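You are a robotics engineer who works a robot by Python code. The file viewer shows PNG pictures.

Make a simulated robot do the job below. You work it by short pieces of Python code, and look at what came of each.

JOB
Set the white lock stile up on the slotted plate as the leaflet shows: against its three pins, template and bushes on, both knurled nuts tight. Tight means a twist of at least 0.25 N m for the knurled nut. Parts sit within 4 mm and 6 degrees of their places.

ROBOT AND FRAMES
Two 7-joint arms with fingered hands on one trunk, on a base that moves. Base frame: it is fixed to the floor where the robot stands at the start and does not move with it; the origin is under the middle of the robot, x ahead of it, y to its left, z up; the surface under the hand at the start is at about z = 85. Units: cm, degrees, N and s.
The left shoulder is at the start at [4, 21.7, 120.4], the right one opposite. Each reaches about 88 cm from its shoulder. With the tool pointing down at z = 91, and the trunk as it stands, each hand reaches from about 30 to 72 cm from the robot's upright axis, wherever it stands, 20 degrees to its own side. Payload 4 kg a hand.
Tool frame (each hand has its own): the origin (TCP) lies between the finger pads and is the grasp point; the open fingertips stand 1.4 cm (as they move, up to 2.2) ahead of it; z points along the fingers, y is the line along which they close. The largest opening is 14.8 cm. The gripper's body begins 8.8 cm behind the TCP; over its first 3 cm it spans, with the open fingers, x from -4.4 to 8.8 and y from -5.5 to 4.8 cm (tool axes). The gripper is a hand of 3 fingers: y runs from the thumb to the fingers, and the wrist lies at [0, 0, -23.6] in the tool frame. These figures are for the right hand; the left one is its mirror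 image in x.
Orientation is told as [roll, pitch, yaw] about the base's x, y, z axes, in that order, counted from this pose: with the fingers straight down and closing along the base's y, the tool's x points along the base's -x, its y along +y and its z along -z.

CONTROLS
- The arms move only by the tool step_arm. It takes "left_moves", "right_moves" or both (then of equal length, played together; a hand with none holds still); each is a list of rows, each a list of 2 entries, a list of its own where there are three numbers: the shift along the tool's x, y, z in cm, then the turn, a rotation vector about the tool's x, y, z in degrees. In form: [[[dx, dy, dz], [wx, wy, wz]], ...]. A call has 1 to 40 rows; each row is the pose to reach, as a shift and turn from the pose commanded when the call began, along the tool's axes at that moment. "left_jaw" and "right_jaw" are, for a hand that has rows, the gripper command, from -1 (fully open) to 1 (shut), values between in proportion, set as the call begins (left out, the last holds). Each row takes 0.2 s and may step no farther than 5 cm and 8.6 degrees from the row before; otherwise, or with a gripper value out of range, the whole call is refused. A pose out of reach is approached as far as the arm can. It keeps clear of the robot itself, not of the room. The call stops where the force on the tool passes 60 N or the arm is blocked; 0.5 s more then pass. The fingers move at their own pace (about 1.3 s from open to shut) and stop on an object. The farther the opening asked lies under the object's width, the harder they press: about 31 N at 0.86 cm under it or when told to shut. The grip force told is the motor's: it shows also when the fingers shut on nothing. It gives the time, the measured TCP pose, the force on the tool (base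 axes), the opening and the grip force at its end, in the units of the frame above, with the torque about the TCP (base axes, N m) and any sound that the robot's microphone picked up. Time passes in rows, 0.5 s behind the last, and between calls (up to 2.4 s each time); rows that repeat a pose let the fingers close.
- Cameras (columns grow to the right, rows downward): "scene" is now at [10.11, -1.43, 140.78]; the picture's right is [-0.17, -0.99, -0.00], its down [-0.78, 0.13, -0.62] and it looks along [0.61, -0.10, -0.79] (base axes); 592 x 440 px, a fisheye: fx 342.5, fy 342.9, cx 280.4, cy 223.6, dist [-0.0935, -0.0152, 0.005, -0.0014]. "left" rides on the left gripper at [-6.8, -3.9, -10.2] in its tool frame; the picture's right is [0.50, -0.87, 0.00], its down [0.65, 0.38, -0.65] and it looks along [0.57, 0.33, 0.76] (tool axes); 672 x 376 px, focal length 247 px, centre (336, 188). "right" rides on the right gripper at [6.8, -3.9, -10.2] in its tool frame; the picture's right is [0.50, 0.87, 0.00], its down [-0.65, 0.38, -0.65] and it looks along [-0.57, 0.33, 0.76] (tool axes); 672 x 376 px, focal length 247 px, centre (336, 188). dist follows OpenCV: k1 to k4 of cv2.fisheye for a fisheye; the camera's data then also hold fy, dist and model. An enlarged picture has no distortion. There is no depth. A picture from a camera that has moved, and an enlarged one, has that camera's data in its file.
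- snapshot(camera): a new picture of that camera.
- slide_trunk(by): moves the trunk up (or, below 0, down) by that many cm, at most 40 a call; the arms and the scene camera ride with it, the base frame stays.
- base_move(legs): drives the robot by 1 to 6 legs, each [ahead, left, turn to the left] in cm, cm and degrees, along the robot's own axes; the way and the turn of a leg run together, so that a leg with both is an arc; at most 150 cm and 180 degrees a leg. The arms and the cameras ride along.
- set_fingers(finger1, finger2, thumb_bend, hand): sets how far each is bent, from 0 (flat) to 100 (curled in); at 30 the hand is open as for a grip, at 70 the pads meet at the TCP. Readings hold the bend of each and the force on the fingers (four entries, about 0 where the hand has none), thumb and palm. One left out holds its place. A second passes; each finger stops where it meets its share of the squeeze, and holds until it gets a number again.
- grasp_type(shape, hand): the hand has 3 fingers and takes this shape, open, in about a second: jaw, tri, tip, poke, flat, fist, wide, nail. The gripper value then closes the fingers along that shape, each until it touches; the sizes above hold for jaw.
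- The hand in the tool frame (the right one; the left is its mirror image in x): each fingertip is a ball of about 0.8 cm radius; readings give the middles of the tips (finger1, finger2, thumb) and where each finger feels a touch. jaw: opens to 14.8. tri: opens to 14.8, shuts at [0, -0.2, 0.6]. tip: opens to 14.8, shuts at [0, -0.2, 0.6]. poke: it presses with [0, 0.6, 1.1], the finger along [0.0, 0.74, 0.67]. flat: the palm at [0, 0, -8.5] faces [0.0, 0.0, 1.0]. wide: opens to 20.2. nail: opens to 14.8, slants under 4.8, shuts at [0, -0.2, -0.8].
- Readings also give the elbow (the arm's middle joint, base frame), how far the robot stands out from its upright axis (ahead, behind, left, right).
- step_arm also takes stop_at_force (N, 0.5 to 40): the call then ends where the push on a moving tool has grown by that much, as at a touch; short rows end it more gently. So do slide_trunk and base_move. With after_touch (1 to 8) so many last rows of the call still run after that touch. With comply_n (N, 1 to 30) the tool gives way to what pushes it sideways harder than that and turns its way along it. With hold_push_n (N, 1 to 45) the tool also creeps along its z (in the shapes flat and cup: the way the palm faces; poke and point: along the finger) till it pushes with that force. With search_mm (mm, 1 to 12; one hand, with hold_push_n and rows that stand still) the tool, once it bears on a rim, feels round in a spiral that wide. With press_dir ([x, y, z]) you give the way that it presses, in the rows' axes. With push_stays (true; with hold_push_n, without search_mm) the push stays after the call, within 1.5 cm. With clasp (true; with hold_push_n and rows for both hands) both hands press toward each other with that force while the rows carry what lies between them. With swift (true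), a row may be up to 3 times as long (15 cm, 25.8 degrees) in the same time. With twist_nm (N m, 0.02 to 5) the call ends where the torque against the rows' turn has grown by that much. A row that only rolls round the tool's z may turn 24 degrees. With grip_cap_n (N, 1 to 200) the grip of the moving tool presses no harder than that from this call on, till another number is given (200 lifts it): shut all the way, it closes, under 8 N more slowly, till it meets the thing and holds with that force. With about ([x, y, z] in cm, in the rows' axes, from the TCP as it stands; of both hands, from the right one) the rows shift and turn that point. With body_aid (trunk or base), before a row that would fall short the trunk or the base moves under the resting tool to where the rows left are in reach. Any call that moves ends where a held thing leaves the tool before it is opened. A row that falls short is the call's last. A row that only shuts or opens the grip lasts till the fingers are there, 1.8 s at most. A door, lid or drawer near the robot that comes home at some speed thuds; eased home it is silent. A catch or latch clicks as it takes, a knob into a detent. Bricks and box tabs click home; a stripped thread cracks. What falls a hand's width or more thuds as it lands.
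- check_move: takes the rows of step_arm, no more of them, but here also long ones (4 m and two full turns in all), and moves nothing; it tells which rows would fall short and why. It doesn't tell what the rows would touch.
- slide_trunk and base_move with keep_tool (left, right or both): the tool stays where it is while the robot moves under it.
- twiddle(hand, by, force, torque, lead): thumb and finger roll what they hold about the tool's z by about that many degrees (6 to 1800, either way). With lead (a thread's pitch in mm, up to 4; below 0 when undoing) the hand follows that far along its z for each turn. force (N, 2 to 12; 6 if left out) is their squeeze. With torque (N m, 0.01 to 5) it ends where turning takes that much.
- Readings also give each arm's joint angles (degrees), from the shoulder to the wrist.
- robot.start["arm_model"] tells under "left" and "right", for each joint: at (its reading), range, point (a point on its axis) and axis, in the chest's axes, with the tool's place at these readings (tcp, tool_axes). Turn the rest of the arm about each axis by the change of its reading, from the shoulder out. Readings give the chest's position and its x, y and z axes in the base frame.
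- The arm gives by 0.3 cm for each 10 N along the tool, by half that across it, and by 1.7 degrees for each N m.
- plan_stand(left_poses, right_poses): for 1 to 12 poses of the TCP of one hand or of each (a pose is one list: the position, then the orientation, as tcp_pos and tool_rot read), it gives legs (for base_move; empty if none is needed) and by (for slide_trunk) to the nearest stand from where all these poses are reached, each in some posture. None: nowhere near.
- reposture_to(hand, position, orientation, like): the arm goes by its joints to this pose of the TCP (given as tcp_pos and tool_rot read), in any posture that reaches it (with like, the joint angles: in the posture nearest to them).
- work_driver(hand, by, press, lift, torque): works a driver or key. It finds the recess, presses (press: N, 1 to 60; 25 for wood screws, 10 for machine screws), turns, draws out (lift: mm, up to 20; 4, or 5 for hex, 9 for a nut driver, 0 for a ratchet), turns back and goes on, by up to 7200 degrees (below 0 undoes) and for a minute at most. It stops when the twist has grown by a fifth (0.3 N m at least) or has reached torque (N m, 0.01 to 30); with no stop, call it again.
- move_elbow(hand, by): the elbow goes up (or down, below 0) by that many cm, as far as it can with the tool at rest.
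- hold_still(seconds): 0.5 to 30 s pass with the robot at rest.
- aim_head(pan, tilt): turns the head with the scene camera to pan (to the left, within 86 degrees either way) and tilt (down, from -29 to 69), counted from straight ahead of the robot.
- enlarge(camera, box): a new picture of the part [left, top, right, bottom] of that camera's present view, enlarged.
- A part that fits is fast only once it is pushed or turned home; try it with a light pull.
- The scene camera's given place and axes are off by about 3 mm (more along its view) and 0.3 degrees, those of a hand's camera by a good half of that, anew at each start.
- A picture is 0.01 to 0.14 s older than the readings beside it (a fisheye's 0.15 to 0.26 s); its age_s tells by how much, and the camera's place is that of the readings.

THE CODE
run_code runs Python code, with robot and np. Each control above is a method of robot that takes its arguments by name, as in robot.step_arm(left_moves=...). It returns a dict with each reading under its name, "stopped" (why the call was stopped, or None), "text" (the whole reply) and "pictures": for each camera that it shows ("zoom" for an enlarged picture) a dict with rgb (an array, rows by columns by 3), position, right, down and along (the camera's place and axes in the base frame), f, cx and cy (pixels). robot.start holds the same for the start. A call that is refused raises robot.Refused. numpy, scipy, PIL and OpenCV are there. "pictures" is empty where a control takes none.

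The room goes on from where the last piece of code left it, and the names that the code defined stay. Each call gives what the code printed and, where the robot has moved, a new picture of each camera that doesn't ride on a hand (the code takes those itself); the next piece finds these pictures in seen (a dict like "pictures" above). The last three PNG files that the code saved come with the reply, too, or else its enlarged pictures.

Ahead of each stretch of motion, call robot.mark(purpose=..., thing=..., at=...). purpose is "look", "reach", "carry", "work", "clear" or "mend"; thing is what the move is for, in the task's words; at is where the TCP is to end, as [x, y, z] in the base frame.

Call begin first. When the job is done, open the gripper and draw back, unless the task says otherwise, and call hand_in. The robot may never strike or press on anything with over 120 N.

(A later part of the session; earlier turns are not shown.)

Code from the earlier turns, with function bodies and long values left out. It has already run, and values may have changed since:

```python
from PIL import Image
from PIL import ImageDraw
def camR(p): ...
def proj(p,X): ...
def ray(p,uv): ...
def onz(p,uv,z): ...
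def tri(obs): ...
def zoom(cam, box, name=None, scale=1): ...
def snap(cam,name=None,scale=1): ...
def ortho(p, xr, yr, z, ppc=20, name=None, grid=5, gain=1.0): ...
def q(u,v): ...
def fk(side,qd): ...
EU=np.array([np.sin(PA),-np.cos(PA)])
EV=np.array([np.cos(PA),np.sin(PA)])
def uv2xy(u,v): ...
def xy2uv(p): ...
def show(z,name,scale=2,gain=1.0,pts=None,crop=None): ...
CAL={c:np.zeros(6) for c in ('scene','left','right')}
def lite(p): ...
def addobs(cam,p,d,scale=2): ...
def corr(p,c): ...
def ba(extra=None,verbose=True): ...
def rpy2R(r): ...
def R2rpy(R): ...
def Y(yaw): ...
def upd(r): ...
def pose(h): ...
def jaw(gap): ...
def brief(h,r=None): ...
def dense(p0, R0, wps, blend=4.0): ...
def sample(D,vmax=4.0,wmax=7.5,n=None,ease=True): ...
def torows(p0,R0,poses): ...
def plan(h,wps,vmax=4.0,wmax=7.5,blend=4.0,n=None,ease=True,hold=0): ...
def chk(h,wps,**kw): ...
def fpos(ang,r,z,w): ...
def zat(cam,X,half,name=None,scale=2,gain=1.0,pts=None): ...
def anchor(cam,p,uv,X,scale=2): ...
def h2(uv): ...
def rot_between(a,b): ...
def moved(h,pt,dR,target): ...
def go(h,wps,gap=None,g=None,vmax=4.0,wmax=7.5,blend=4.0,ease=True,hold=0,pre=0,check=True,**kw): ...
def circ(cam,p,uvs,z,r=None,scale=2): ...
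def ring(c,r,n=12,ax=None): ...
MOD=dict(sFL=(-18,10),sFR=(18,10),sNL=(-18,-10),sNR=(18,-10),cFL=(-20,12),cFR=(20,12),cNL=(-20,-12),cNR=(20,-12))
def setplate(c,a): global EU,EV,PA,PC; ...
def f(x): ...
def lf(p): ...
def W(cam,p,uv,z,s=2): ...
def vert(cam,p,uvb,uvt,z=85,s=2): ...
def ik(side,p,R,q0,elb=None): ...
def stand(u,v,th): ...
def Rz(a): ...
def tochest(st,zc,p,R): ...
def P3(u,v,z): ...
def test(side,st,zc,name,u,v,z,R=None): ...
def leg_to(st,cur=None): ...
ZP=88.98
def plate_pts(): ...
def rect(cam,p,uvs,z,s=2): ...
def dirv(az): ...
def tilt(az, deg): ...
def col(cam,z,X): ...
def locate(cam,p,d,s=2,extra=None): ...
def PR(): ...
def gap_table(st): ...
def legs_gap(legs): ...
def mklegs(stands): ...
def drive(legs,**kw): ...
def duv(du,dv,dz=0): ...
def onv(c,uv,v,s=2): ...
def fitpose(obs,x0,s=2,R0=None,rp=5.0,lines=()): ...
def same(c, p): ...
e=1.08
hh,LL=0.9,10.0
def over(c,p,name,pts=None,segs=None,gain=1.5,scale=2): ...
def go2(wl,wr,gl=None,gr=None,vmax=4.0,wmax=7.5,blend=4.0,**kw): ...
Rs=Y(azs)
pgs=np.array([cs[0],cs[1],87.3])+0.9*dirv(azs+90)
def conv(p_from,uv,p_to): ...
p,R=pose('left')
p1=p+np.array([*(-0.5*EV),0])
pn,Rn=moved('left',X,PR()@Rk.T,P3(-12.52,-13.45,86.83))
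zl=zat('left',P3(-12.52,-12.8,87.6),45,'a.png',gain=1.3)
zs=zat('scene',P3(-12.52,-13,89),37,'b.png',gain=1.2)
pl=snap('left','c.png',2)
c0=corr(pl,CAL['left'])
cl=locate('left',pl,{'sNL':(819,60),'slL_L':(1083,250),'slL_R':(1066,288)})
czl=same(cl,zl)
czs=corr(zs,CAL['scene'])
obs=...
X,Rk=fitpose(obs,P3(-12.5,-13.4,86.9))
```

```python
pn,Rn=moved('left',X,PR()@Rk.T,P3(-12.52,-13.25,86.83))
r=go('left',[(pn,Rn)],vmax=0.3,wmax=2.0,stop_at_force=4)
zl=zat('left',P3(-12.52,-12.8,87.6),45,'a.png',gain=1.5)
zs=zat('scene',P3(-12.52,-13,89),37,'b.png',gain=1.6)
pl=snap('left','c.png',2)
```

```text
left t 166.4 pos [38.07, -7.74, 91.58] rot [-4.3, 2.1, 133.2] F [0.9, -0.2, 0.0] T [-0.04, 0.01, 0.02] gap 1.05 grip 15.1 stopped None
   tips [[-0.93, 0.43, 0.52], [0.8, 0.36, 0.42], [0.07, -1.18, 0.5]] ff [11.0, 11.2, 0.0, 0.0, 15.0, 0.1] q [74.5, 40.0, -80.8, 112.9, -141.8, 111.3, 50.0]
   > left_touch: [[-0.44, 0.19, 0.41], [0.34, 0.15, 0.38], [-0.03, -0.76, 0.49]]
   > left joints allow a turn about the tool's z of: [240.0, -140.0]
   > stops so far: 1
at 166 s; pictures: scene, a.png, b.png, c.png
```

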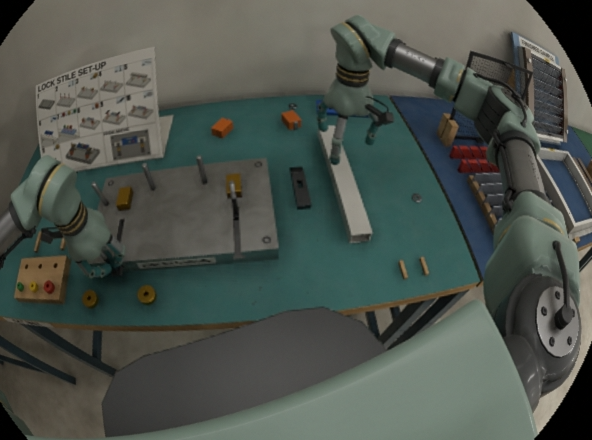

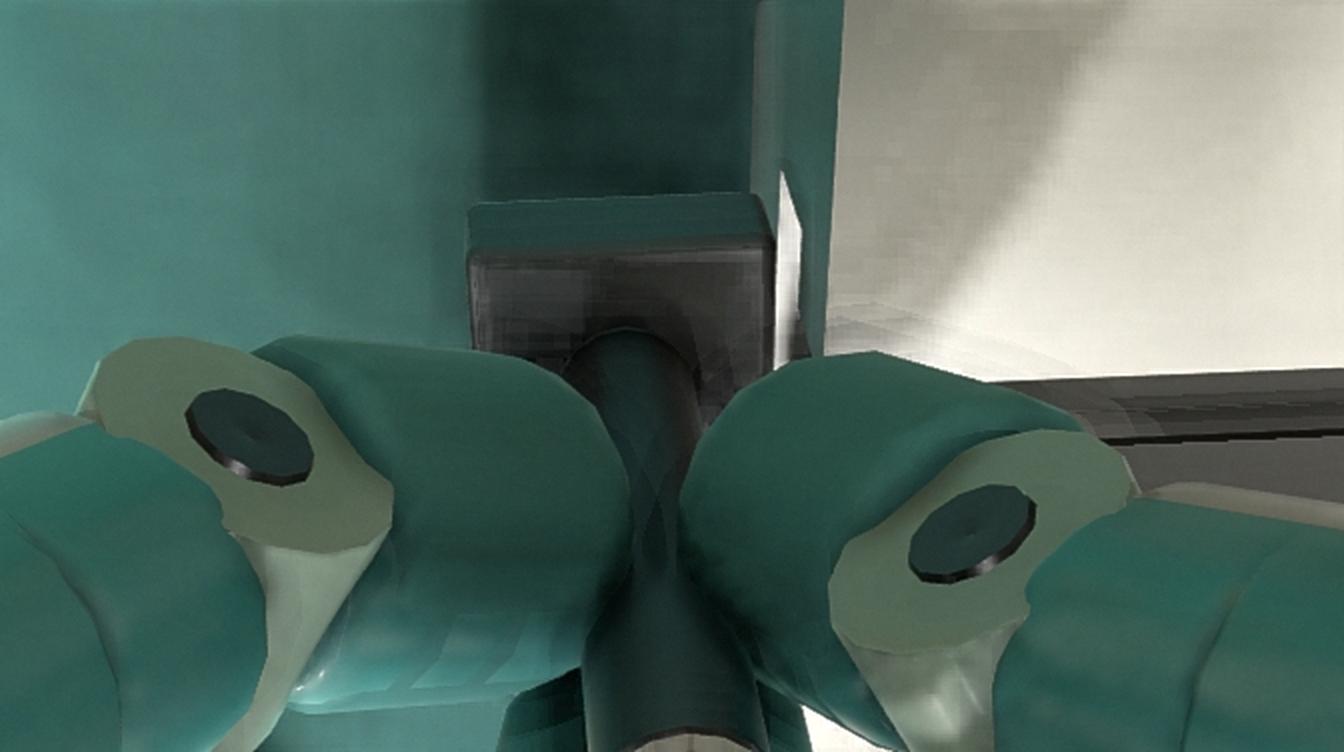

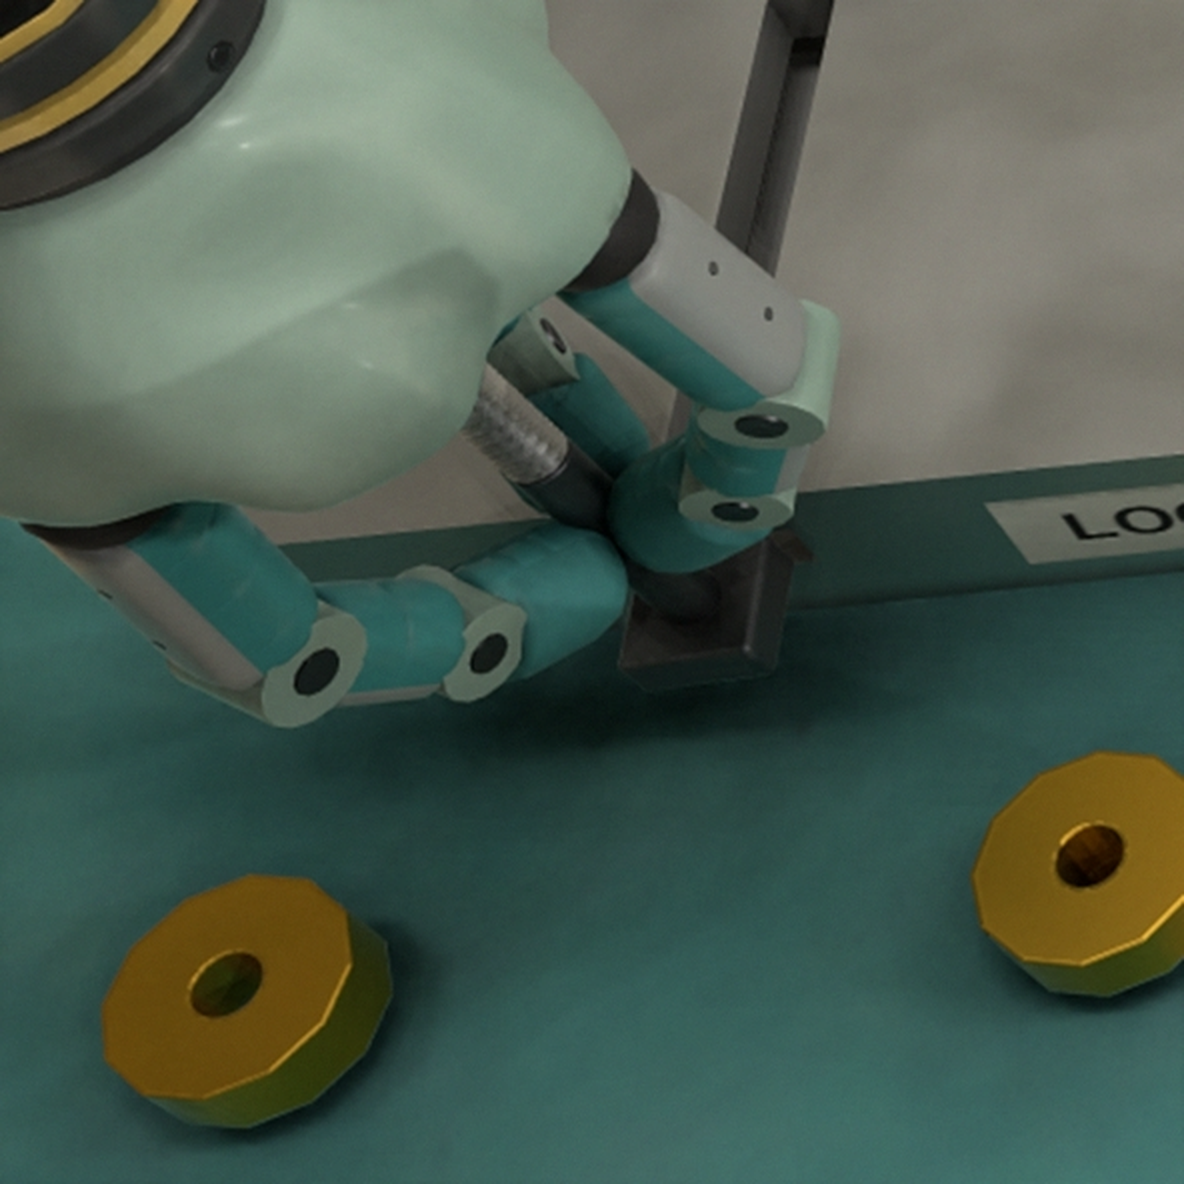

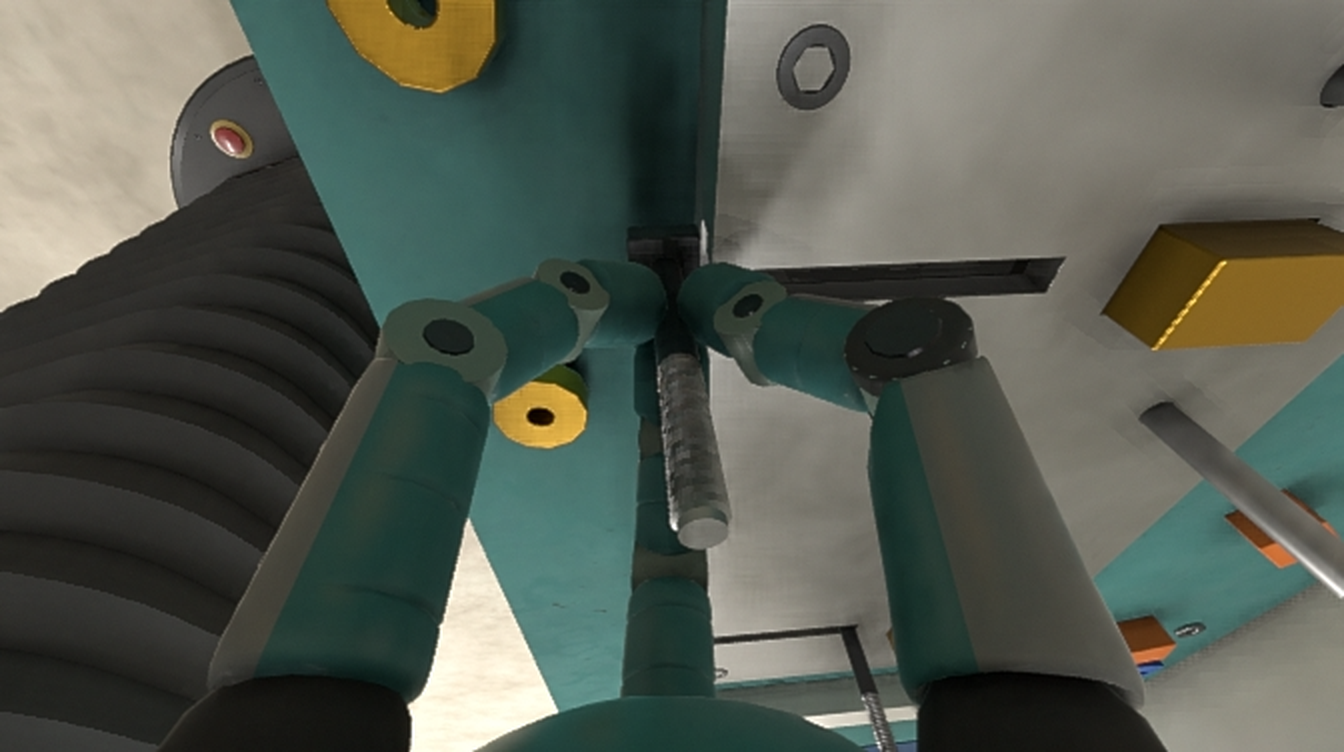

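```python
cl=locate('left',pl,{'sNL':(814,66),'slL_L':(1065,257),'slL_R':(1047,293)})
czl=same(cl,zl); czs=corr(zs,CAL['scene'])
obs=[(czl,(-e,-e,hh),(467,257)),(czl,(-e,e,hh),(776,243)),(czl,(-e,-e,0),(471,204)),(czl,(-e,e,0),(757,192)),(cl,(0,0,LL),(704,532)),
     (czs,(-e,-e,hh),(617,668)),(czs,(e,-e,hh),(756,657)),(czs,(e,-e,0),(776,677)),(czs,(-e,-e,0),(641,691))]
X,Rk=fitpose(obs,P3(-12.5,-13.4,86.9))
X2,Rk2=fitpose(obs[:5],P3(-12.5,-13.4,86.9))
print('cavity', onv(czl,(781,170),-12), onv(czl,(802,229),-12), onv(czs,(815,560),-12), onv(czs,(791,524),-12))
```

```text
locate left [-0.06  0.06 -0.05  0.02  0.2  -0.2 ] res 0.064
  fit uv [-12.524 -13.27 ] z 86.92 rot(u,v,z) [-0.3  -0.71 -1.29] res [0.05 0.02 0.08 0.01 0.02 0.06 0.07 0.02 0.06]
  fit uv [-12.442 -13.2  ] z 86.77 rot(u,v,z) [-0.06 -0.03  0.63] res [0.02 0.01 0.02 0.02 0.  ]
cavity [-13.76  86.93] [-13.81  88.03] [-11.35  86.65] [-11.24  87.93]
at 166 s; pictures: none, as the robot has not moved
```

```python
acc=np.mean([zat('scene',P3(-12.52,-13,89),37)['rgb'].astype(float) for _ in range(6)],0)
crop=acc[240:360,300:420]
im=np.clip((crop/255*3.0)**0.9*255,0,255).astype(np.uint8)
I=Image.fromarray(im).resize((1200,1200),Image.BICUBIC)
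d=ImageDraw.Draw(I)
pts=[P3(-11.30,-12,86.73),P3(-11.30,-12,87.8),P3(-11.91,-12,87.8),P3(-11.91,-12,ZP),P3(-11.3,-12,85),P3(-10,-12,ZP)]
for u,v in proj(czs,pts):
    x=(u-300+0.5)*10;y=(v-240+.5)*10; d.ellipse([x-4,y-4,x+4,y+4],outline=(255,0,0))
I.save('a.png')
```

```text
at 166 s; pictures: a.png
```

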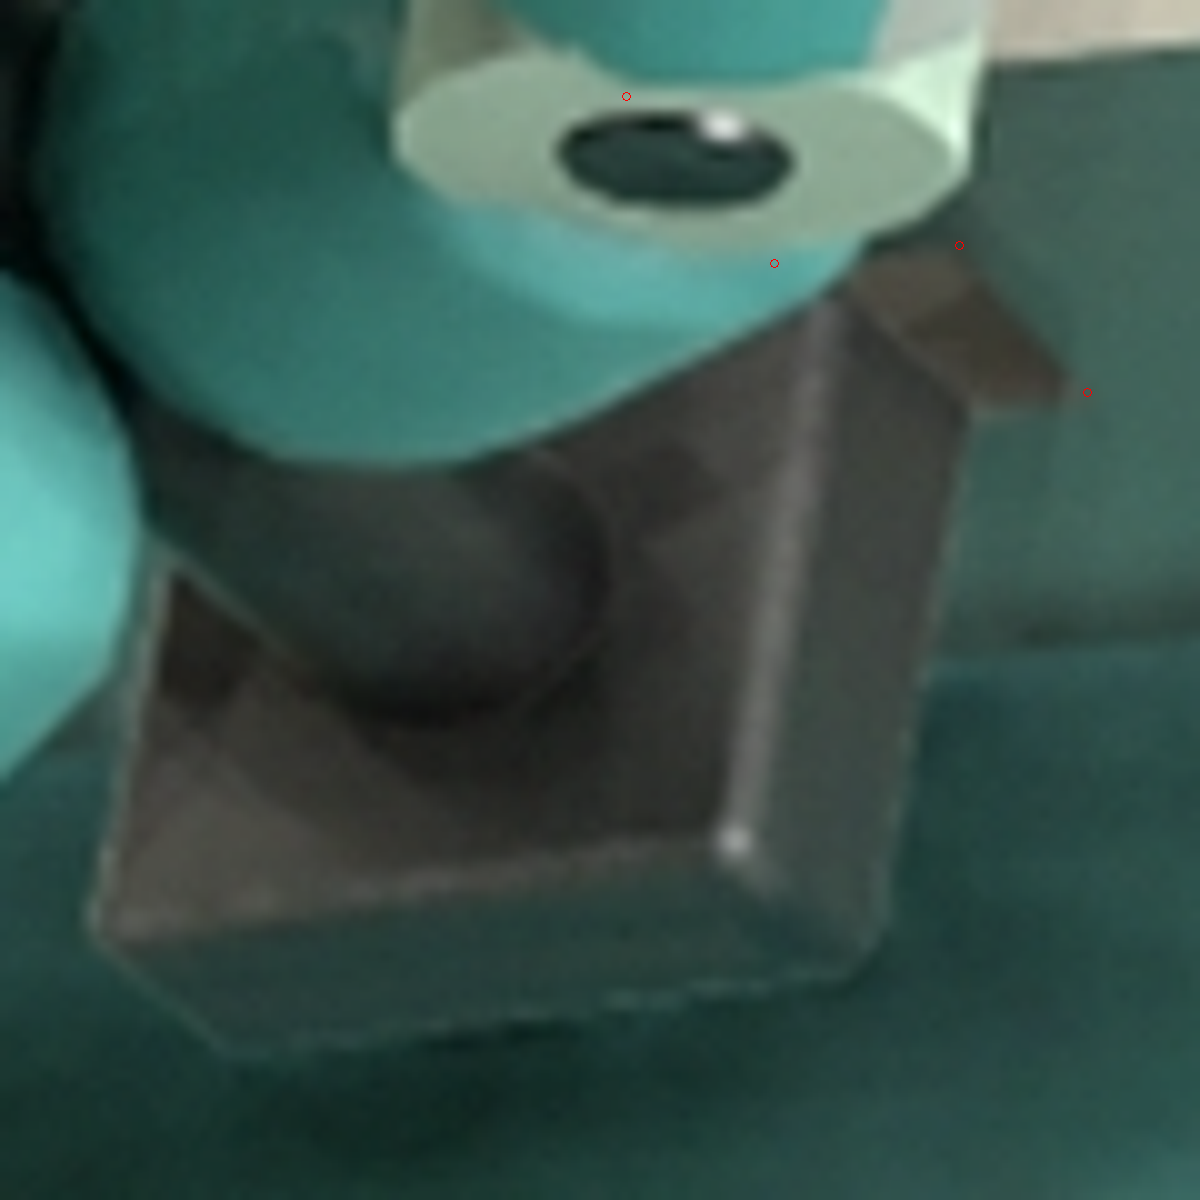

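```python
p,R=pose('left')
d1=np.array([*(0.07*EU),-0.17]); 
tgt=p+d1+np.array([*(11.2*EV),0])
robot.mark(purpose="carry", thing="left T-bolt", at=tgt.round(1).tolist())
r=go('left',[(p+d1-np.array([*(0.03*EV),0]),R),(p+d1+np.array([*(1.2*EV),0]),R)],vmax=0.12,blend=0.02,ease=False,stop_at_force=3)
zl=zat('left',P3(-12.52,-12.0,87.6),45,'a.png',gain=1.5)
pl=snap('left','c.png',2)
```

```text
left t 169.3 pos [39.09, -7.52, 91.35] rot [-4.2, 2.1, 133.2] F [-0.2, -0.2, -2.8] T [-0.01, 0.03, -0.03] gap 1.06 grip 17.3 stopped None
   tips [[-0.93, 0.43, 0.52], [0.8, 0.36, 0.42], [0.05, -1.09, 0.48]] ff [13.6, 12.7, 0.1, 0.0, 16.7, 0.0] q [74.7, 38.8, -81.0, 110.1, -141.5, 110.7, 48.8]
   > left_touch: [[-0.56, 0.19, 0.46], [0.4, 0.12, 0.39], [0.03, -0.66, 0.38]]
   > left joints allow a turn about the tool's z of: [240.0, -140.0]
   > stops so far: 1
at 169 s; pictures: scene, a.png, c.png
```

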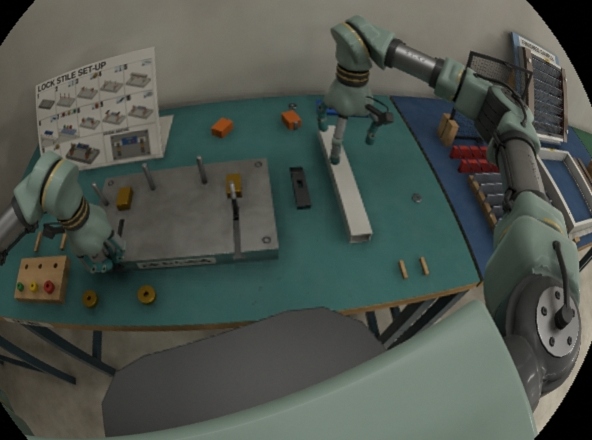

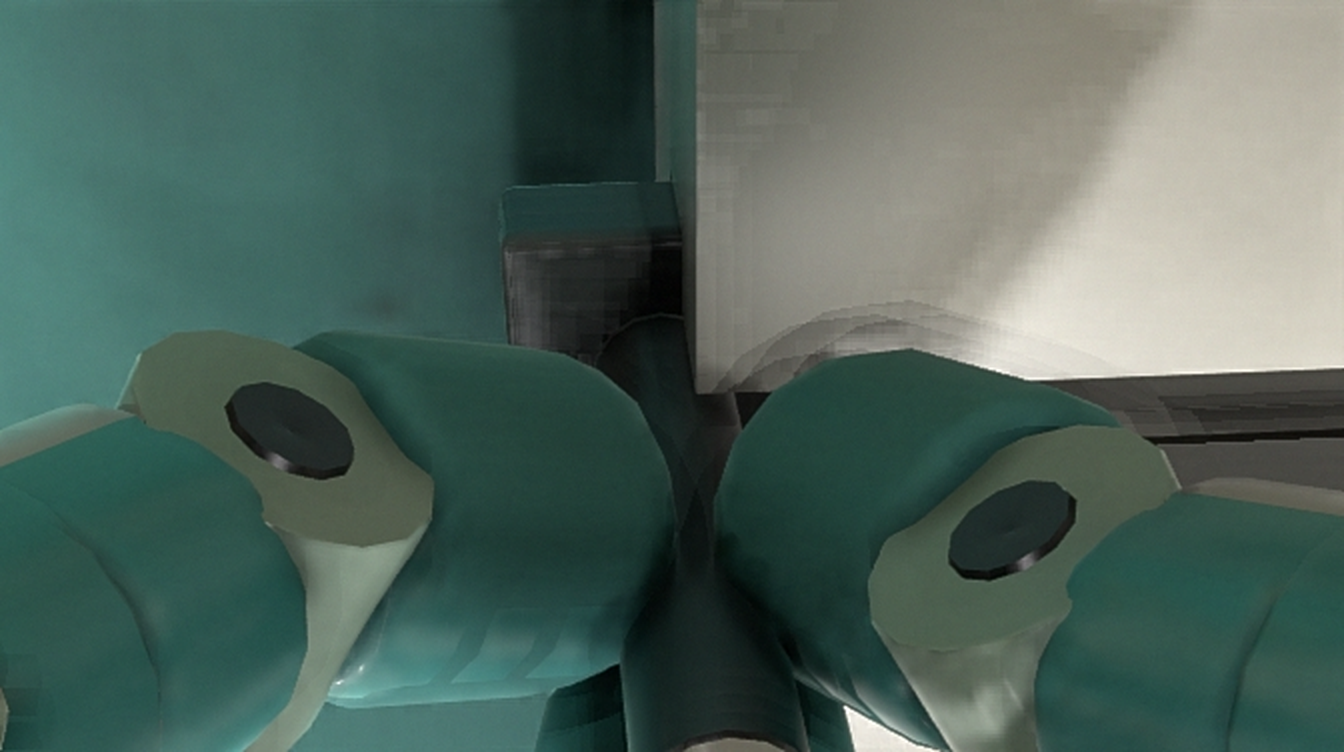

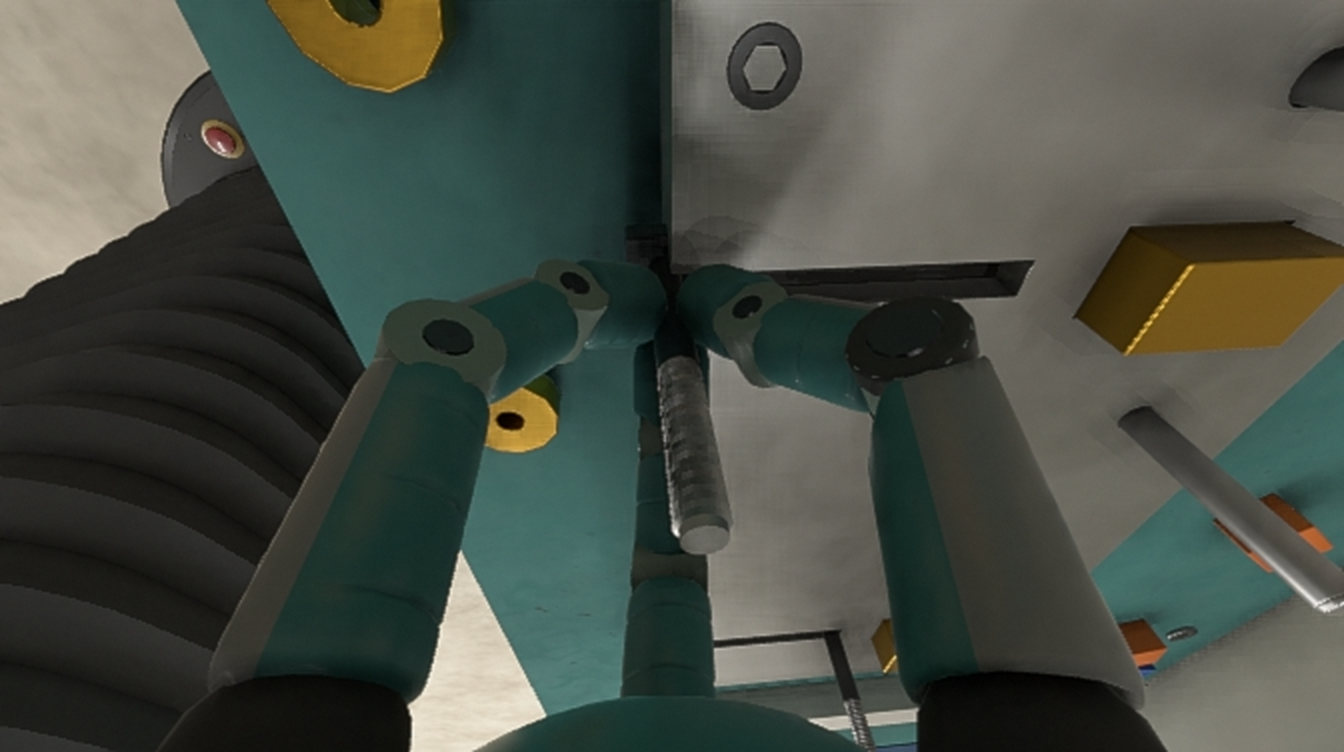

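```python
p,R=pose('left')
d1=np.array([0,0,-0.06])
r=go('left',[(p+d1+np.array([*(0.3*EV),0]),R),(p+d1+np.array([*(10.05*EV),0]),R)],vmax=0.45,blend=0.2,stop_at_force=4)
pl=snap('left','c.png',2)
print(xy2uv(pose('left')[0]))
```

```text
left t 174.9 pos [49.03, -5.32, 91.28] rot [-4.1, 1.9, 133.1] F [-1.0, -1.1, -2.4] T [-0.03, 0.02, 0.01] gap 1.04 grip 15.9 stopped None
   tips [[-0.86, 0.52, 0.41], [0.8, 0.36, 0.42], [0.05, -1.09, 0.48]] ff [12.6, 11.9, 0.0, 0.0, 15.2, 0.0] q [78.1, 27.3, -81.9, 83.9, -138.2, 106.6, 36.7]
   > left_touch: [[-0.43, 0.15, 0.5], [0.43, 0.04, 0.41], [0.01, -0.59, 0.39]]
   > left joints allow a turn about the tool's z of: [220.0, -150.0]
   > stops so far: 1
[-12.515  -2.22 ]
at 175 s; pictures: scene, c.png
```

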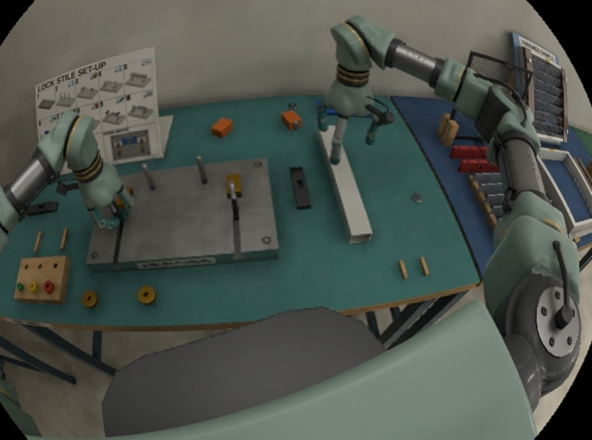

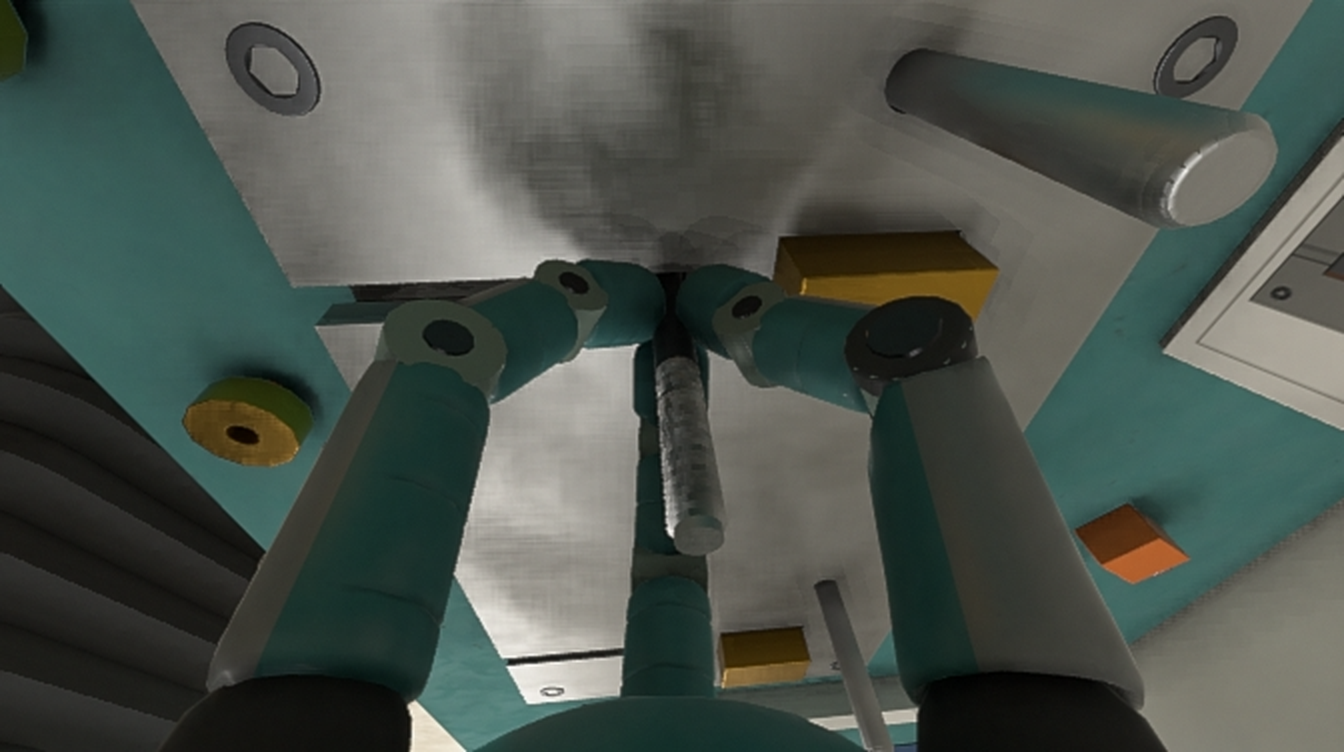

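```python
cl=locate('left',pl,{'sNL':(272,68),'sFL':(1196,56),'moL_L':(292,287),'moL_R':(315,325),'sNR':(552,691)})
for z in (96.3,96.5): print('pin top',xy2uv(onz(cl,h2((1222,172)),z)), 'bolt top', xy2uv(onz(cl,h2((699,537)),z+0.25)))
print('pin base',xy2uv(onz(cl,h2((912,81)),ZP)))
pr=snap('right','b.png',2)
zs=zat('scene',P3(36.5,6.85,88),75,'a.png',gain=1.2)
print(pgs,xy2uv(pgs),Rs, pose('right'))
```

```text
locate left [-0.08  0.1   0.03  0.09  0.09  0.01] res 0.08
pin top [-17.998   3.283] bolt top [-12.096  -2.12 ]
pin top [-18.069   3.026] bolt top [-12.426  -2.158]
pin base [-17.609   3.436]
[ 68.93 -50.08  87.3 ] [35.625  6.842] [[-0.972 -0.235  0.   ]
 [-0.235  0.972  0.   ]
 [ 0.     0.    -1.   ]] (array([ 69.05, -50.07,  97.28]), array([[-0.97 , -0.242, -0.003],
       [-0.242,  0.97 , -0.004],
       [ 0.003, -0.003, -1.   ]]))
at 175 s; pictures: b.png, a.png
```

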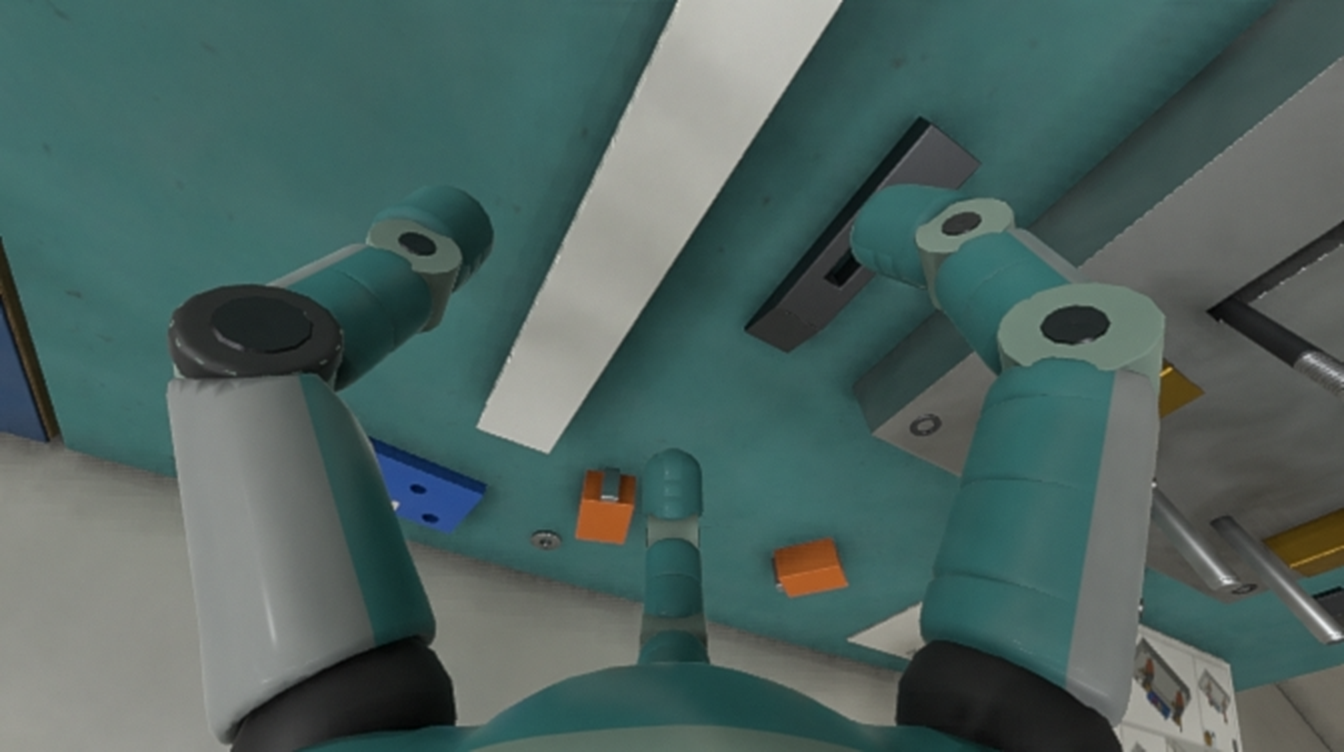

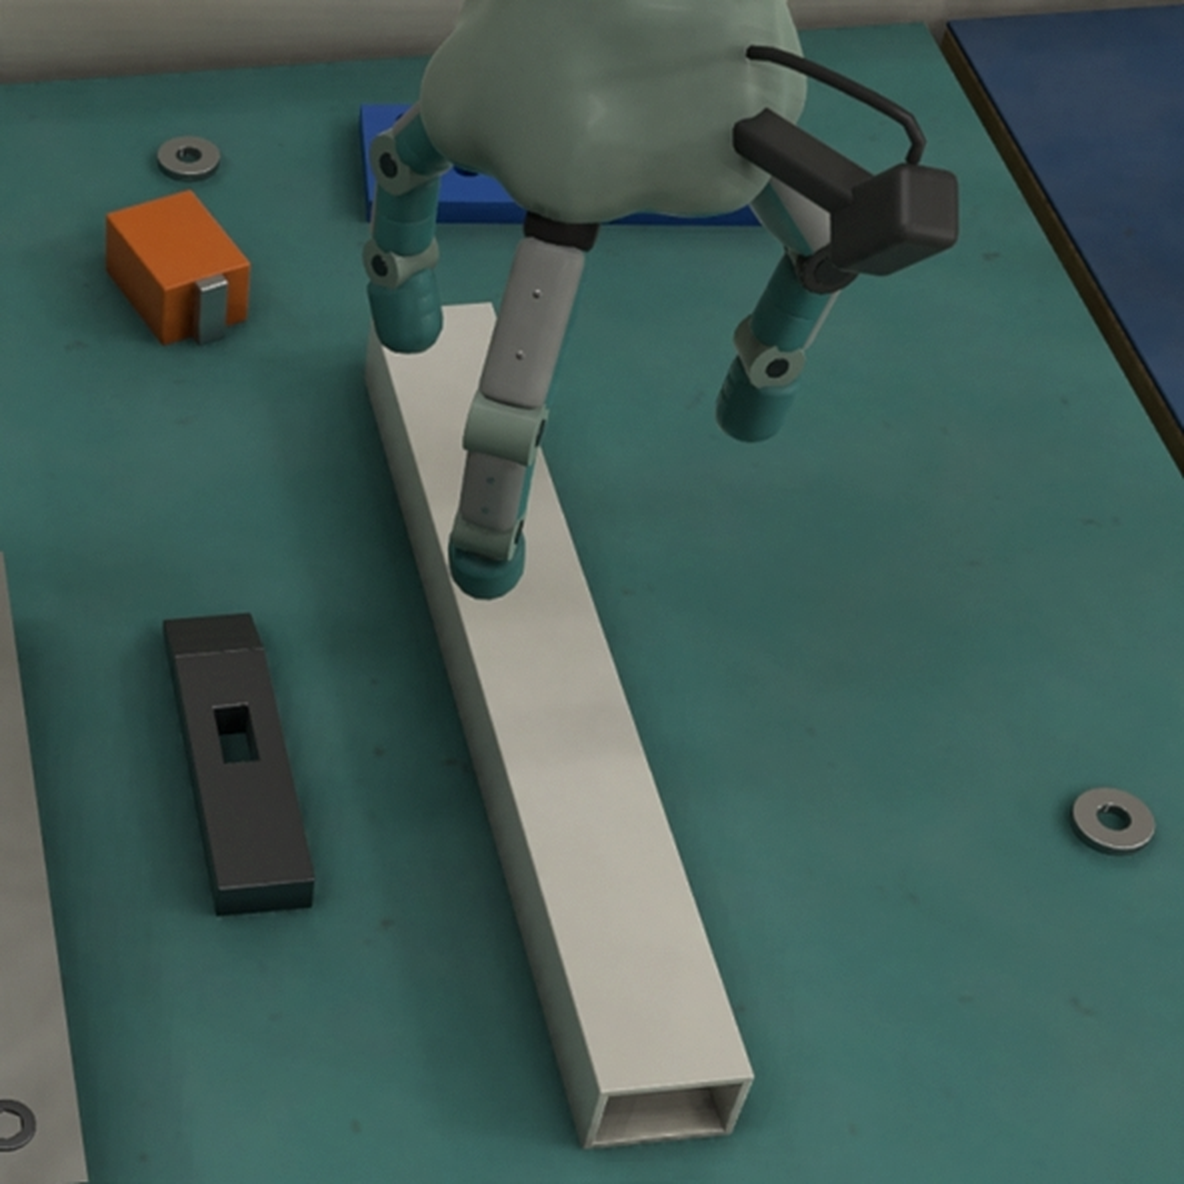

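```python
a=W('scene',zs,(600,1090),88.0);b=W('scene',zs,(752,1077),88.0);c=W('right',pr,(478,427),88.0);d=W('right',pr,(549,453),88.0)
print(a,b,c,d,(a+b+c+d)/4)
p,R=pose('left')
pw=P3(-22,-16,104)
robot.mark(purpose="clear", thing="left T-bolt", at=pw.round(1).tolist())
r=go('left',[(p+[0,0,2.5],R)],gap=2.6,pre=2,vmax=1.2,stop_at_force=6)
p,R=pose('left')
r=go('left',[(p+[0,0,6.2],R),(pw,Y(133))],vmax=3.5,blend=1.5)
robot.mark(purpose="reach", thing="white lock stile", at=pgs.round(1).tolist())
r=go('right',[(pgs,Rs)],vmax=3)
pr=snap('right','b.png',2)
zs=zat('scene',P3(-12.5,0,92),50,'a.png',gain=1.2)
```

```text
[ 34.44 -10.12  88.  ] [ 38.74 -10.19  88.  ] [38.79 23.64 88.  ] [34.44 23.69 88.  ] [36.602  6.755 88.   ]
left t 177.7 pos [49.13, -5.26, 93.75] rot [-4.3, 2.1, 133.1] F [-0.3, 0.9, 0.5] T [-0.01, 0.02, -0.02] gap 2.51 grip 0.0 stopped None
   tips [[-1.9, 1.08, 0.65], [1.77, 1.03, 0.62], [0.0, -2.02, 0.59]] ff [0.1, 0.1, 0.1, 0.1, 0.0, 0.1] q [80.7, 27.6, -81.9, 84.6, -137.0, 108.7, 36.0]
   > left joints allow a turn about the tool's z of: [220.0, -150.0]
   > stops so far: 1
left t 180.3 pos [33.27, 0.76, 104.02] rot [0.3, 0.3, 133.0] F [0.5, -0.6, -0.6] T [-0.02, -0.04, -0.04] gap 2.51 grip 0.1 stopped None
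   tips [[-1.9, 1.08, 0.65], [1.77, 1.03, 0.62], [0.0, -2.02, 0.59]] ff [0.1, 0.0, 0.1, 0.0, 0.0, 0.0] q [92.9, 51.7, -82.2, 108.6, -127.1, 122.2, 29.8]
   > left joints allow a turn about the tool's z of: [210.0, -170.0]
   > stops so far: 1
right t 182.8 pos [69.0, -50.15, 87.25] rot [0.0, 0.1, 13.5] F [-0.4, -0.4, 0.1] T [-0.03, -0.01, 0.0] gap 9.9 grip 0.0 stopped None
   tips [[5.0, 2.96, 0.72], [-4.99, 2.91, 0.61], [-0.02, -5.88, 0.54]] ff [0.1, 0.0, 0.0, 0.0, 0.0, 0.1] q [72.3, 49.7, -80.3, 83.3, -132.7, 102.1, 106.3]
   > right joints allow a turn about the tool's z of: [80.0, -290.0]
   > stops so far: 1
at 183 s; pictures: scene, b.png, a.png
```

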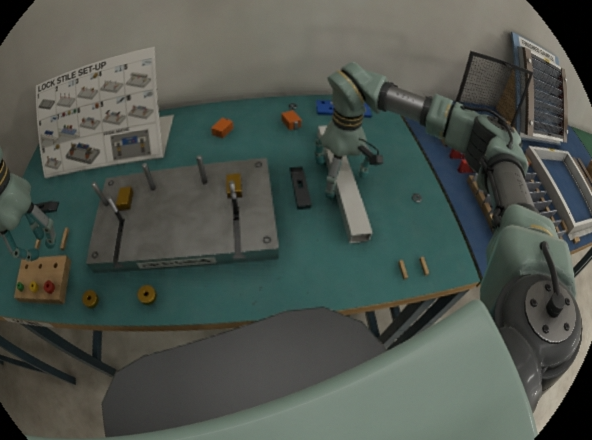

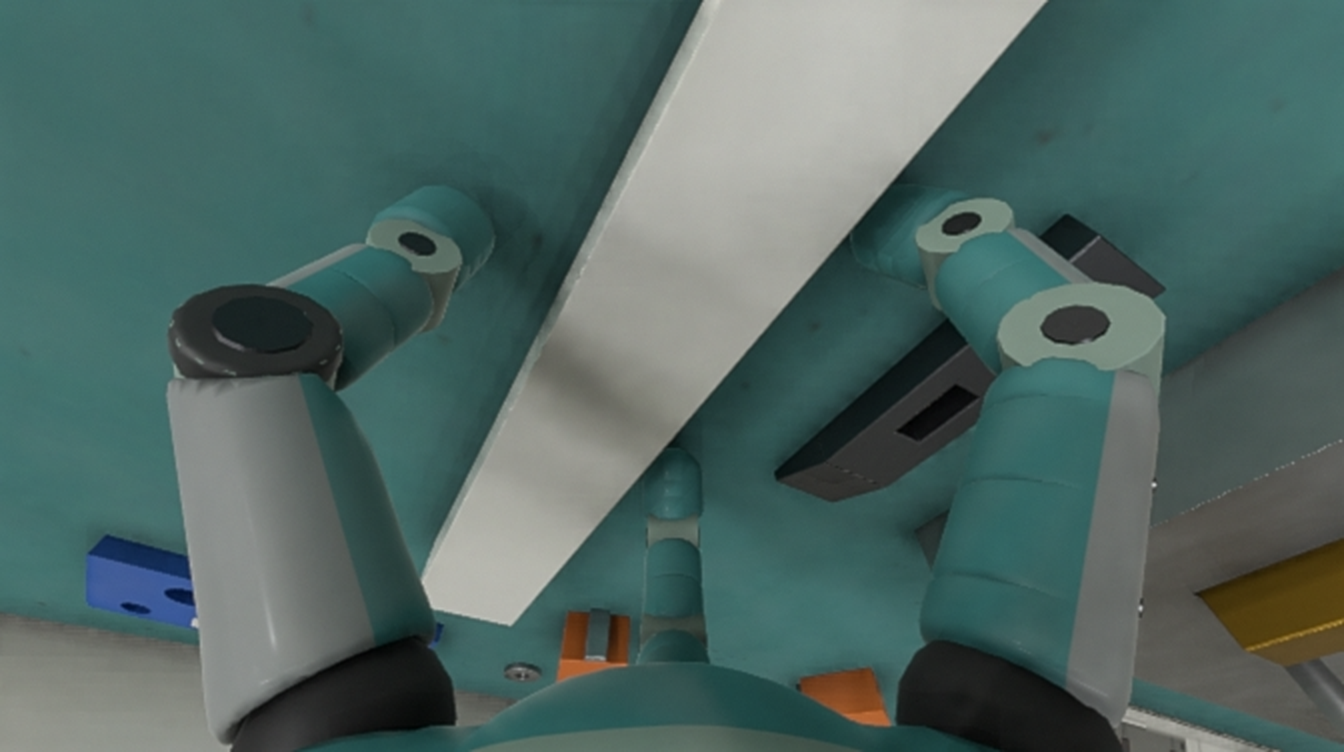

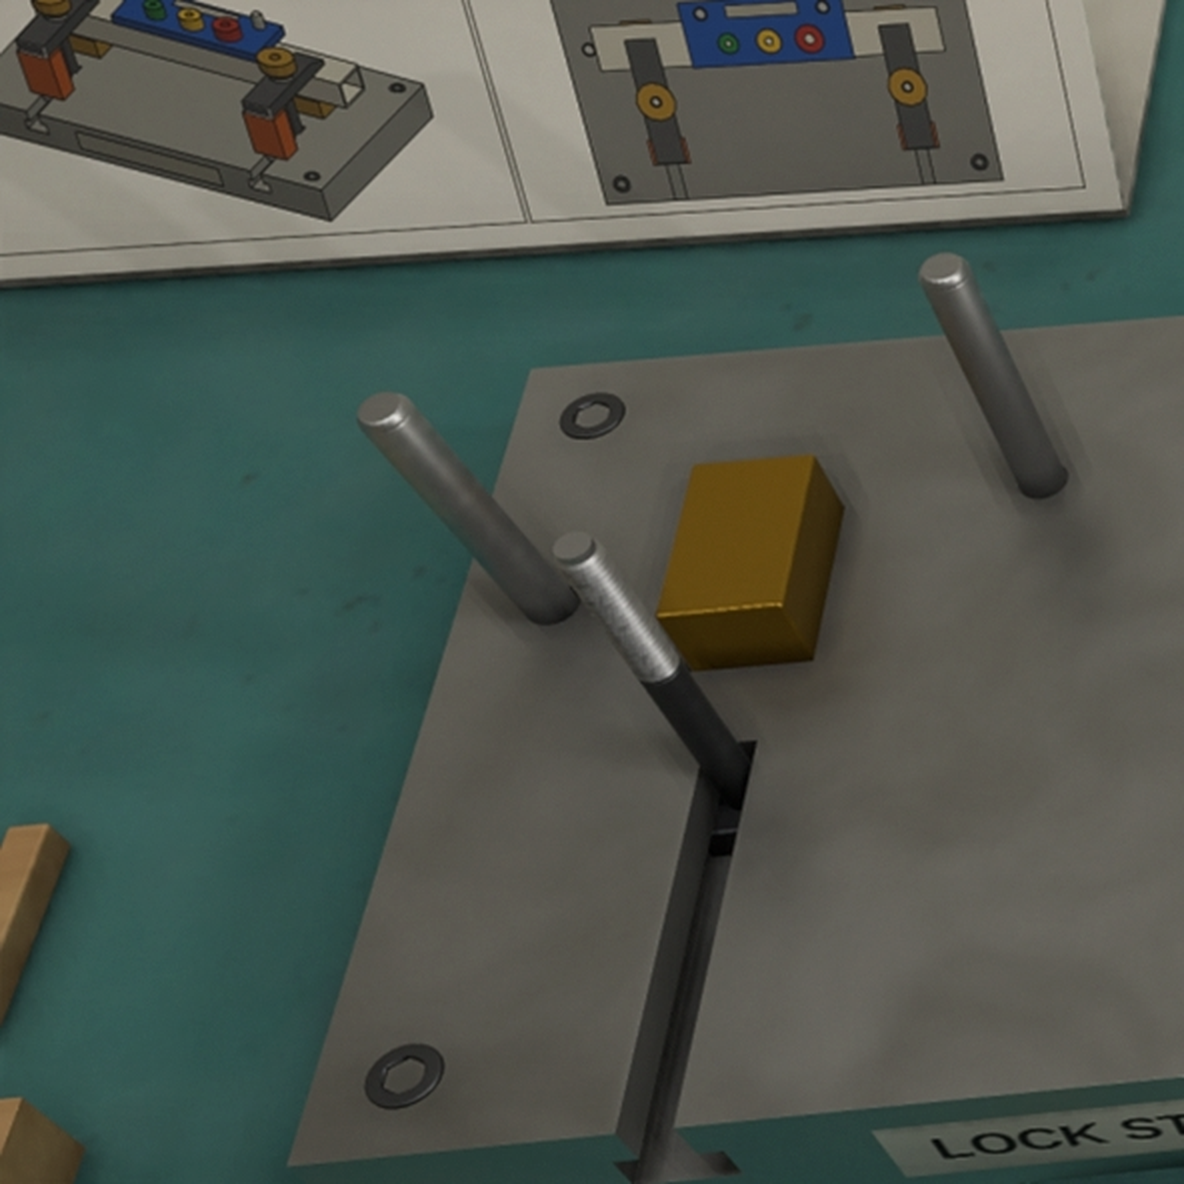

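```python
print('left bolt top',W('scene',zs,(574,547),96.72),'pin top',W('scene',zs,(381,409),96.5),W('scene',zs,(944,267),96.5))
r=go('right',[],gap=5.3,pre=3)
pr=snap('right','b.png',2)
```

```text
left bolt top [-12.64  -1.89  96.72] pin top [-17.98   3.05  96.5 ] [-5.96  6.28 96.5 ]
right t 184.8 pos [69.0, -50.1, 87.23] rot [0.1, 0.1, 13.5] F [-0.9, 0.3, -0.1] T [0.02, -0.02, 0.01] gap 5.73 grip 12.9 stopped None
   tips [[2.88, 1.75, 0.52], [-2.85, 1.63, 0.55], [-0.05, -3.92, 0.61]] ff [2.3, 2.4, 0.1, 0.0, 4.2, 0.0] q [72.3, 49.7, -80.2, 83.3, -132.6, 102.0, 106.3]
   > right_mean force: [-0.14, 0.47, -0.04]
   > right_touch: [[2.82, 1.16, 0.48], [-2.84, 1.08, 0.49], [-0.07, -3.21, 0.59]]
   > right joints allow a turn about the tool's z of: [80.0, -290.0]
   > stops so far: 1
at 185 s; pictures: scene, b.png
```

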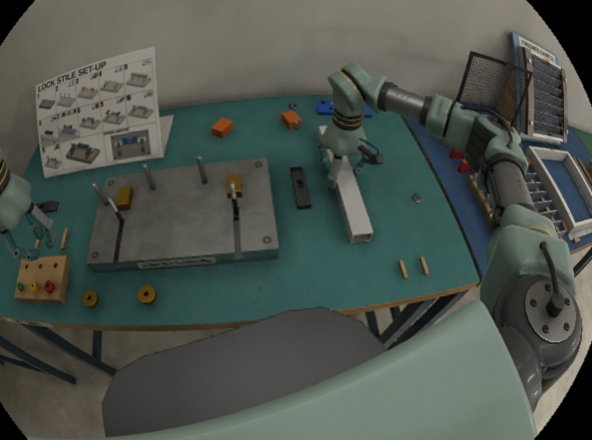

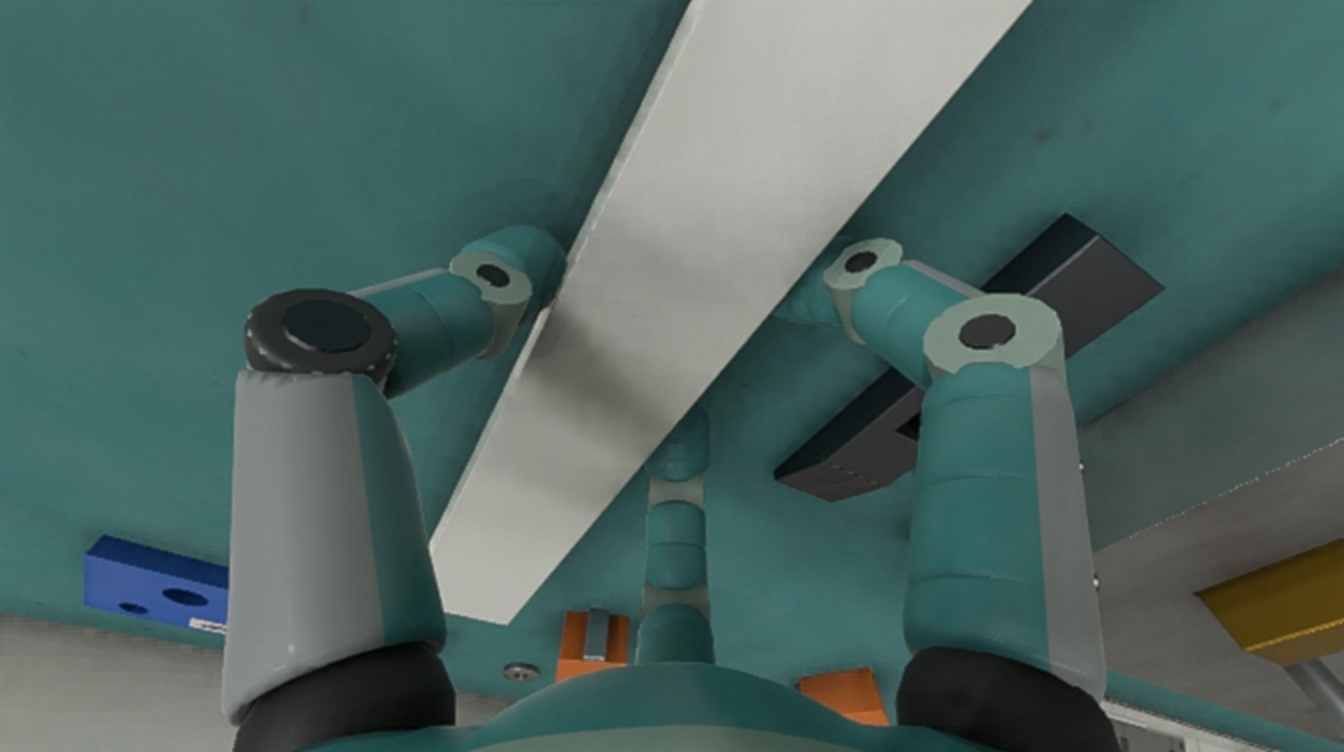

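```python
r=go('right',[],gap=4.2,pre=3)
pr=snap('right','b.png',2)
```

```text
right t 186.4 pos [68.88, -50.0, 87.22] rot [0.1, 0.2, 13.5] F [-0.8, -0.6, 0.6] T [-0.02, 0.01, -0.01] gap 4.89 grip 24.9 stopped None
   tips [[0.75, 1.61, -0.15], [-0.69, 1.63, -0.13], [-0.02, -3.81, 0.45]] ff [14.3, 14.2, 0.1, 0.0, 26.9, 0.0] q [72.3, 49.7, -80.3, 83.5, -132.7, 102.1, 106.5]
   > right_mean force: [0.06, -0.09, 0.11]
   > right_touch: [[0.62, 1.09, 0.18], [-0.53, 1.03, 0.2], [-0.08, -3.35, 0.41]]
   > right joints allow a turn about the tool's z of: [80.0, -290.0]
   > stops so far: 1
at 186 s; pictures: scene, b.png
```

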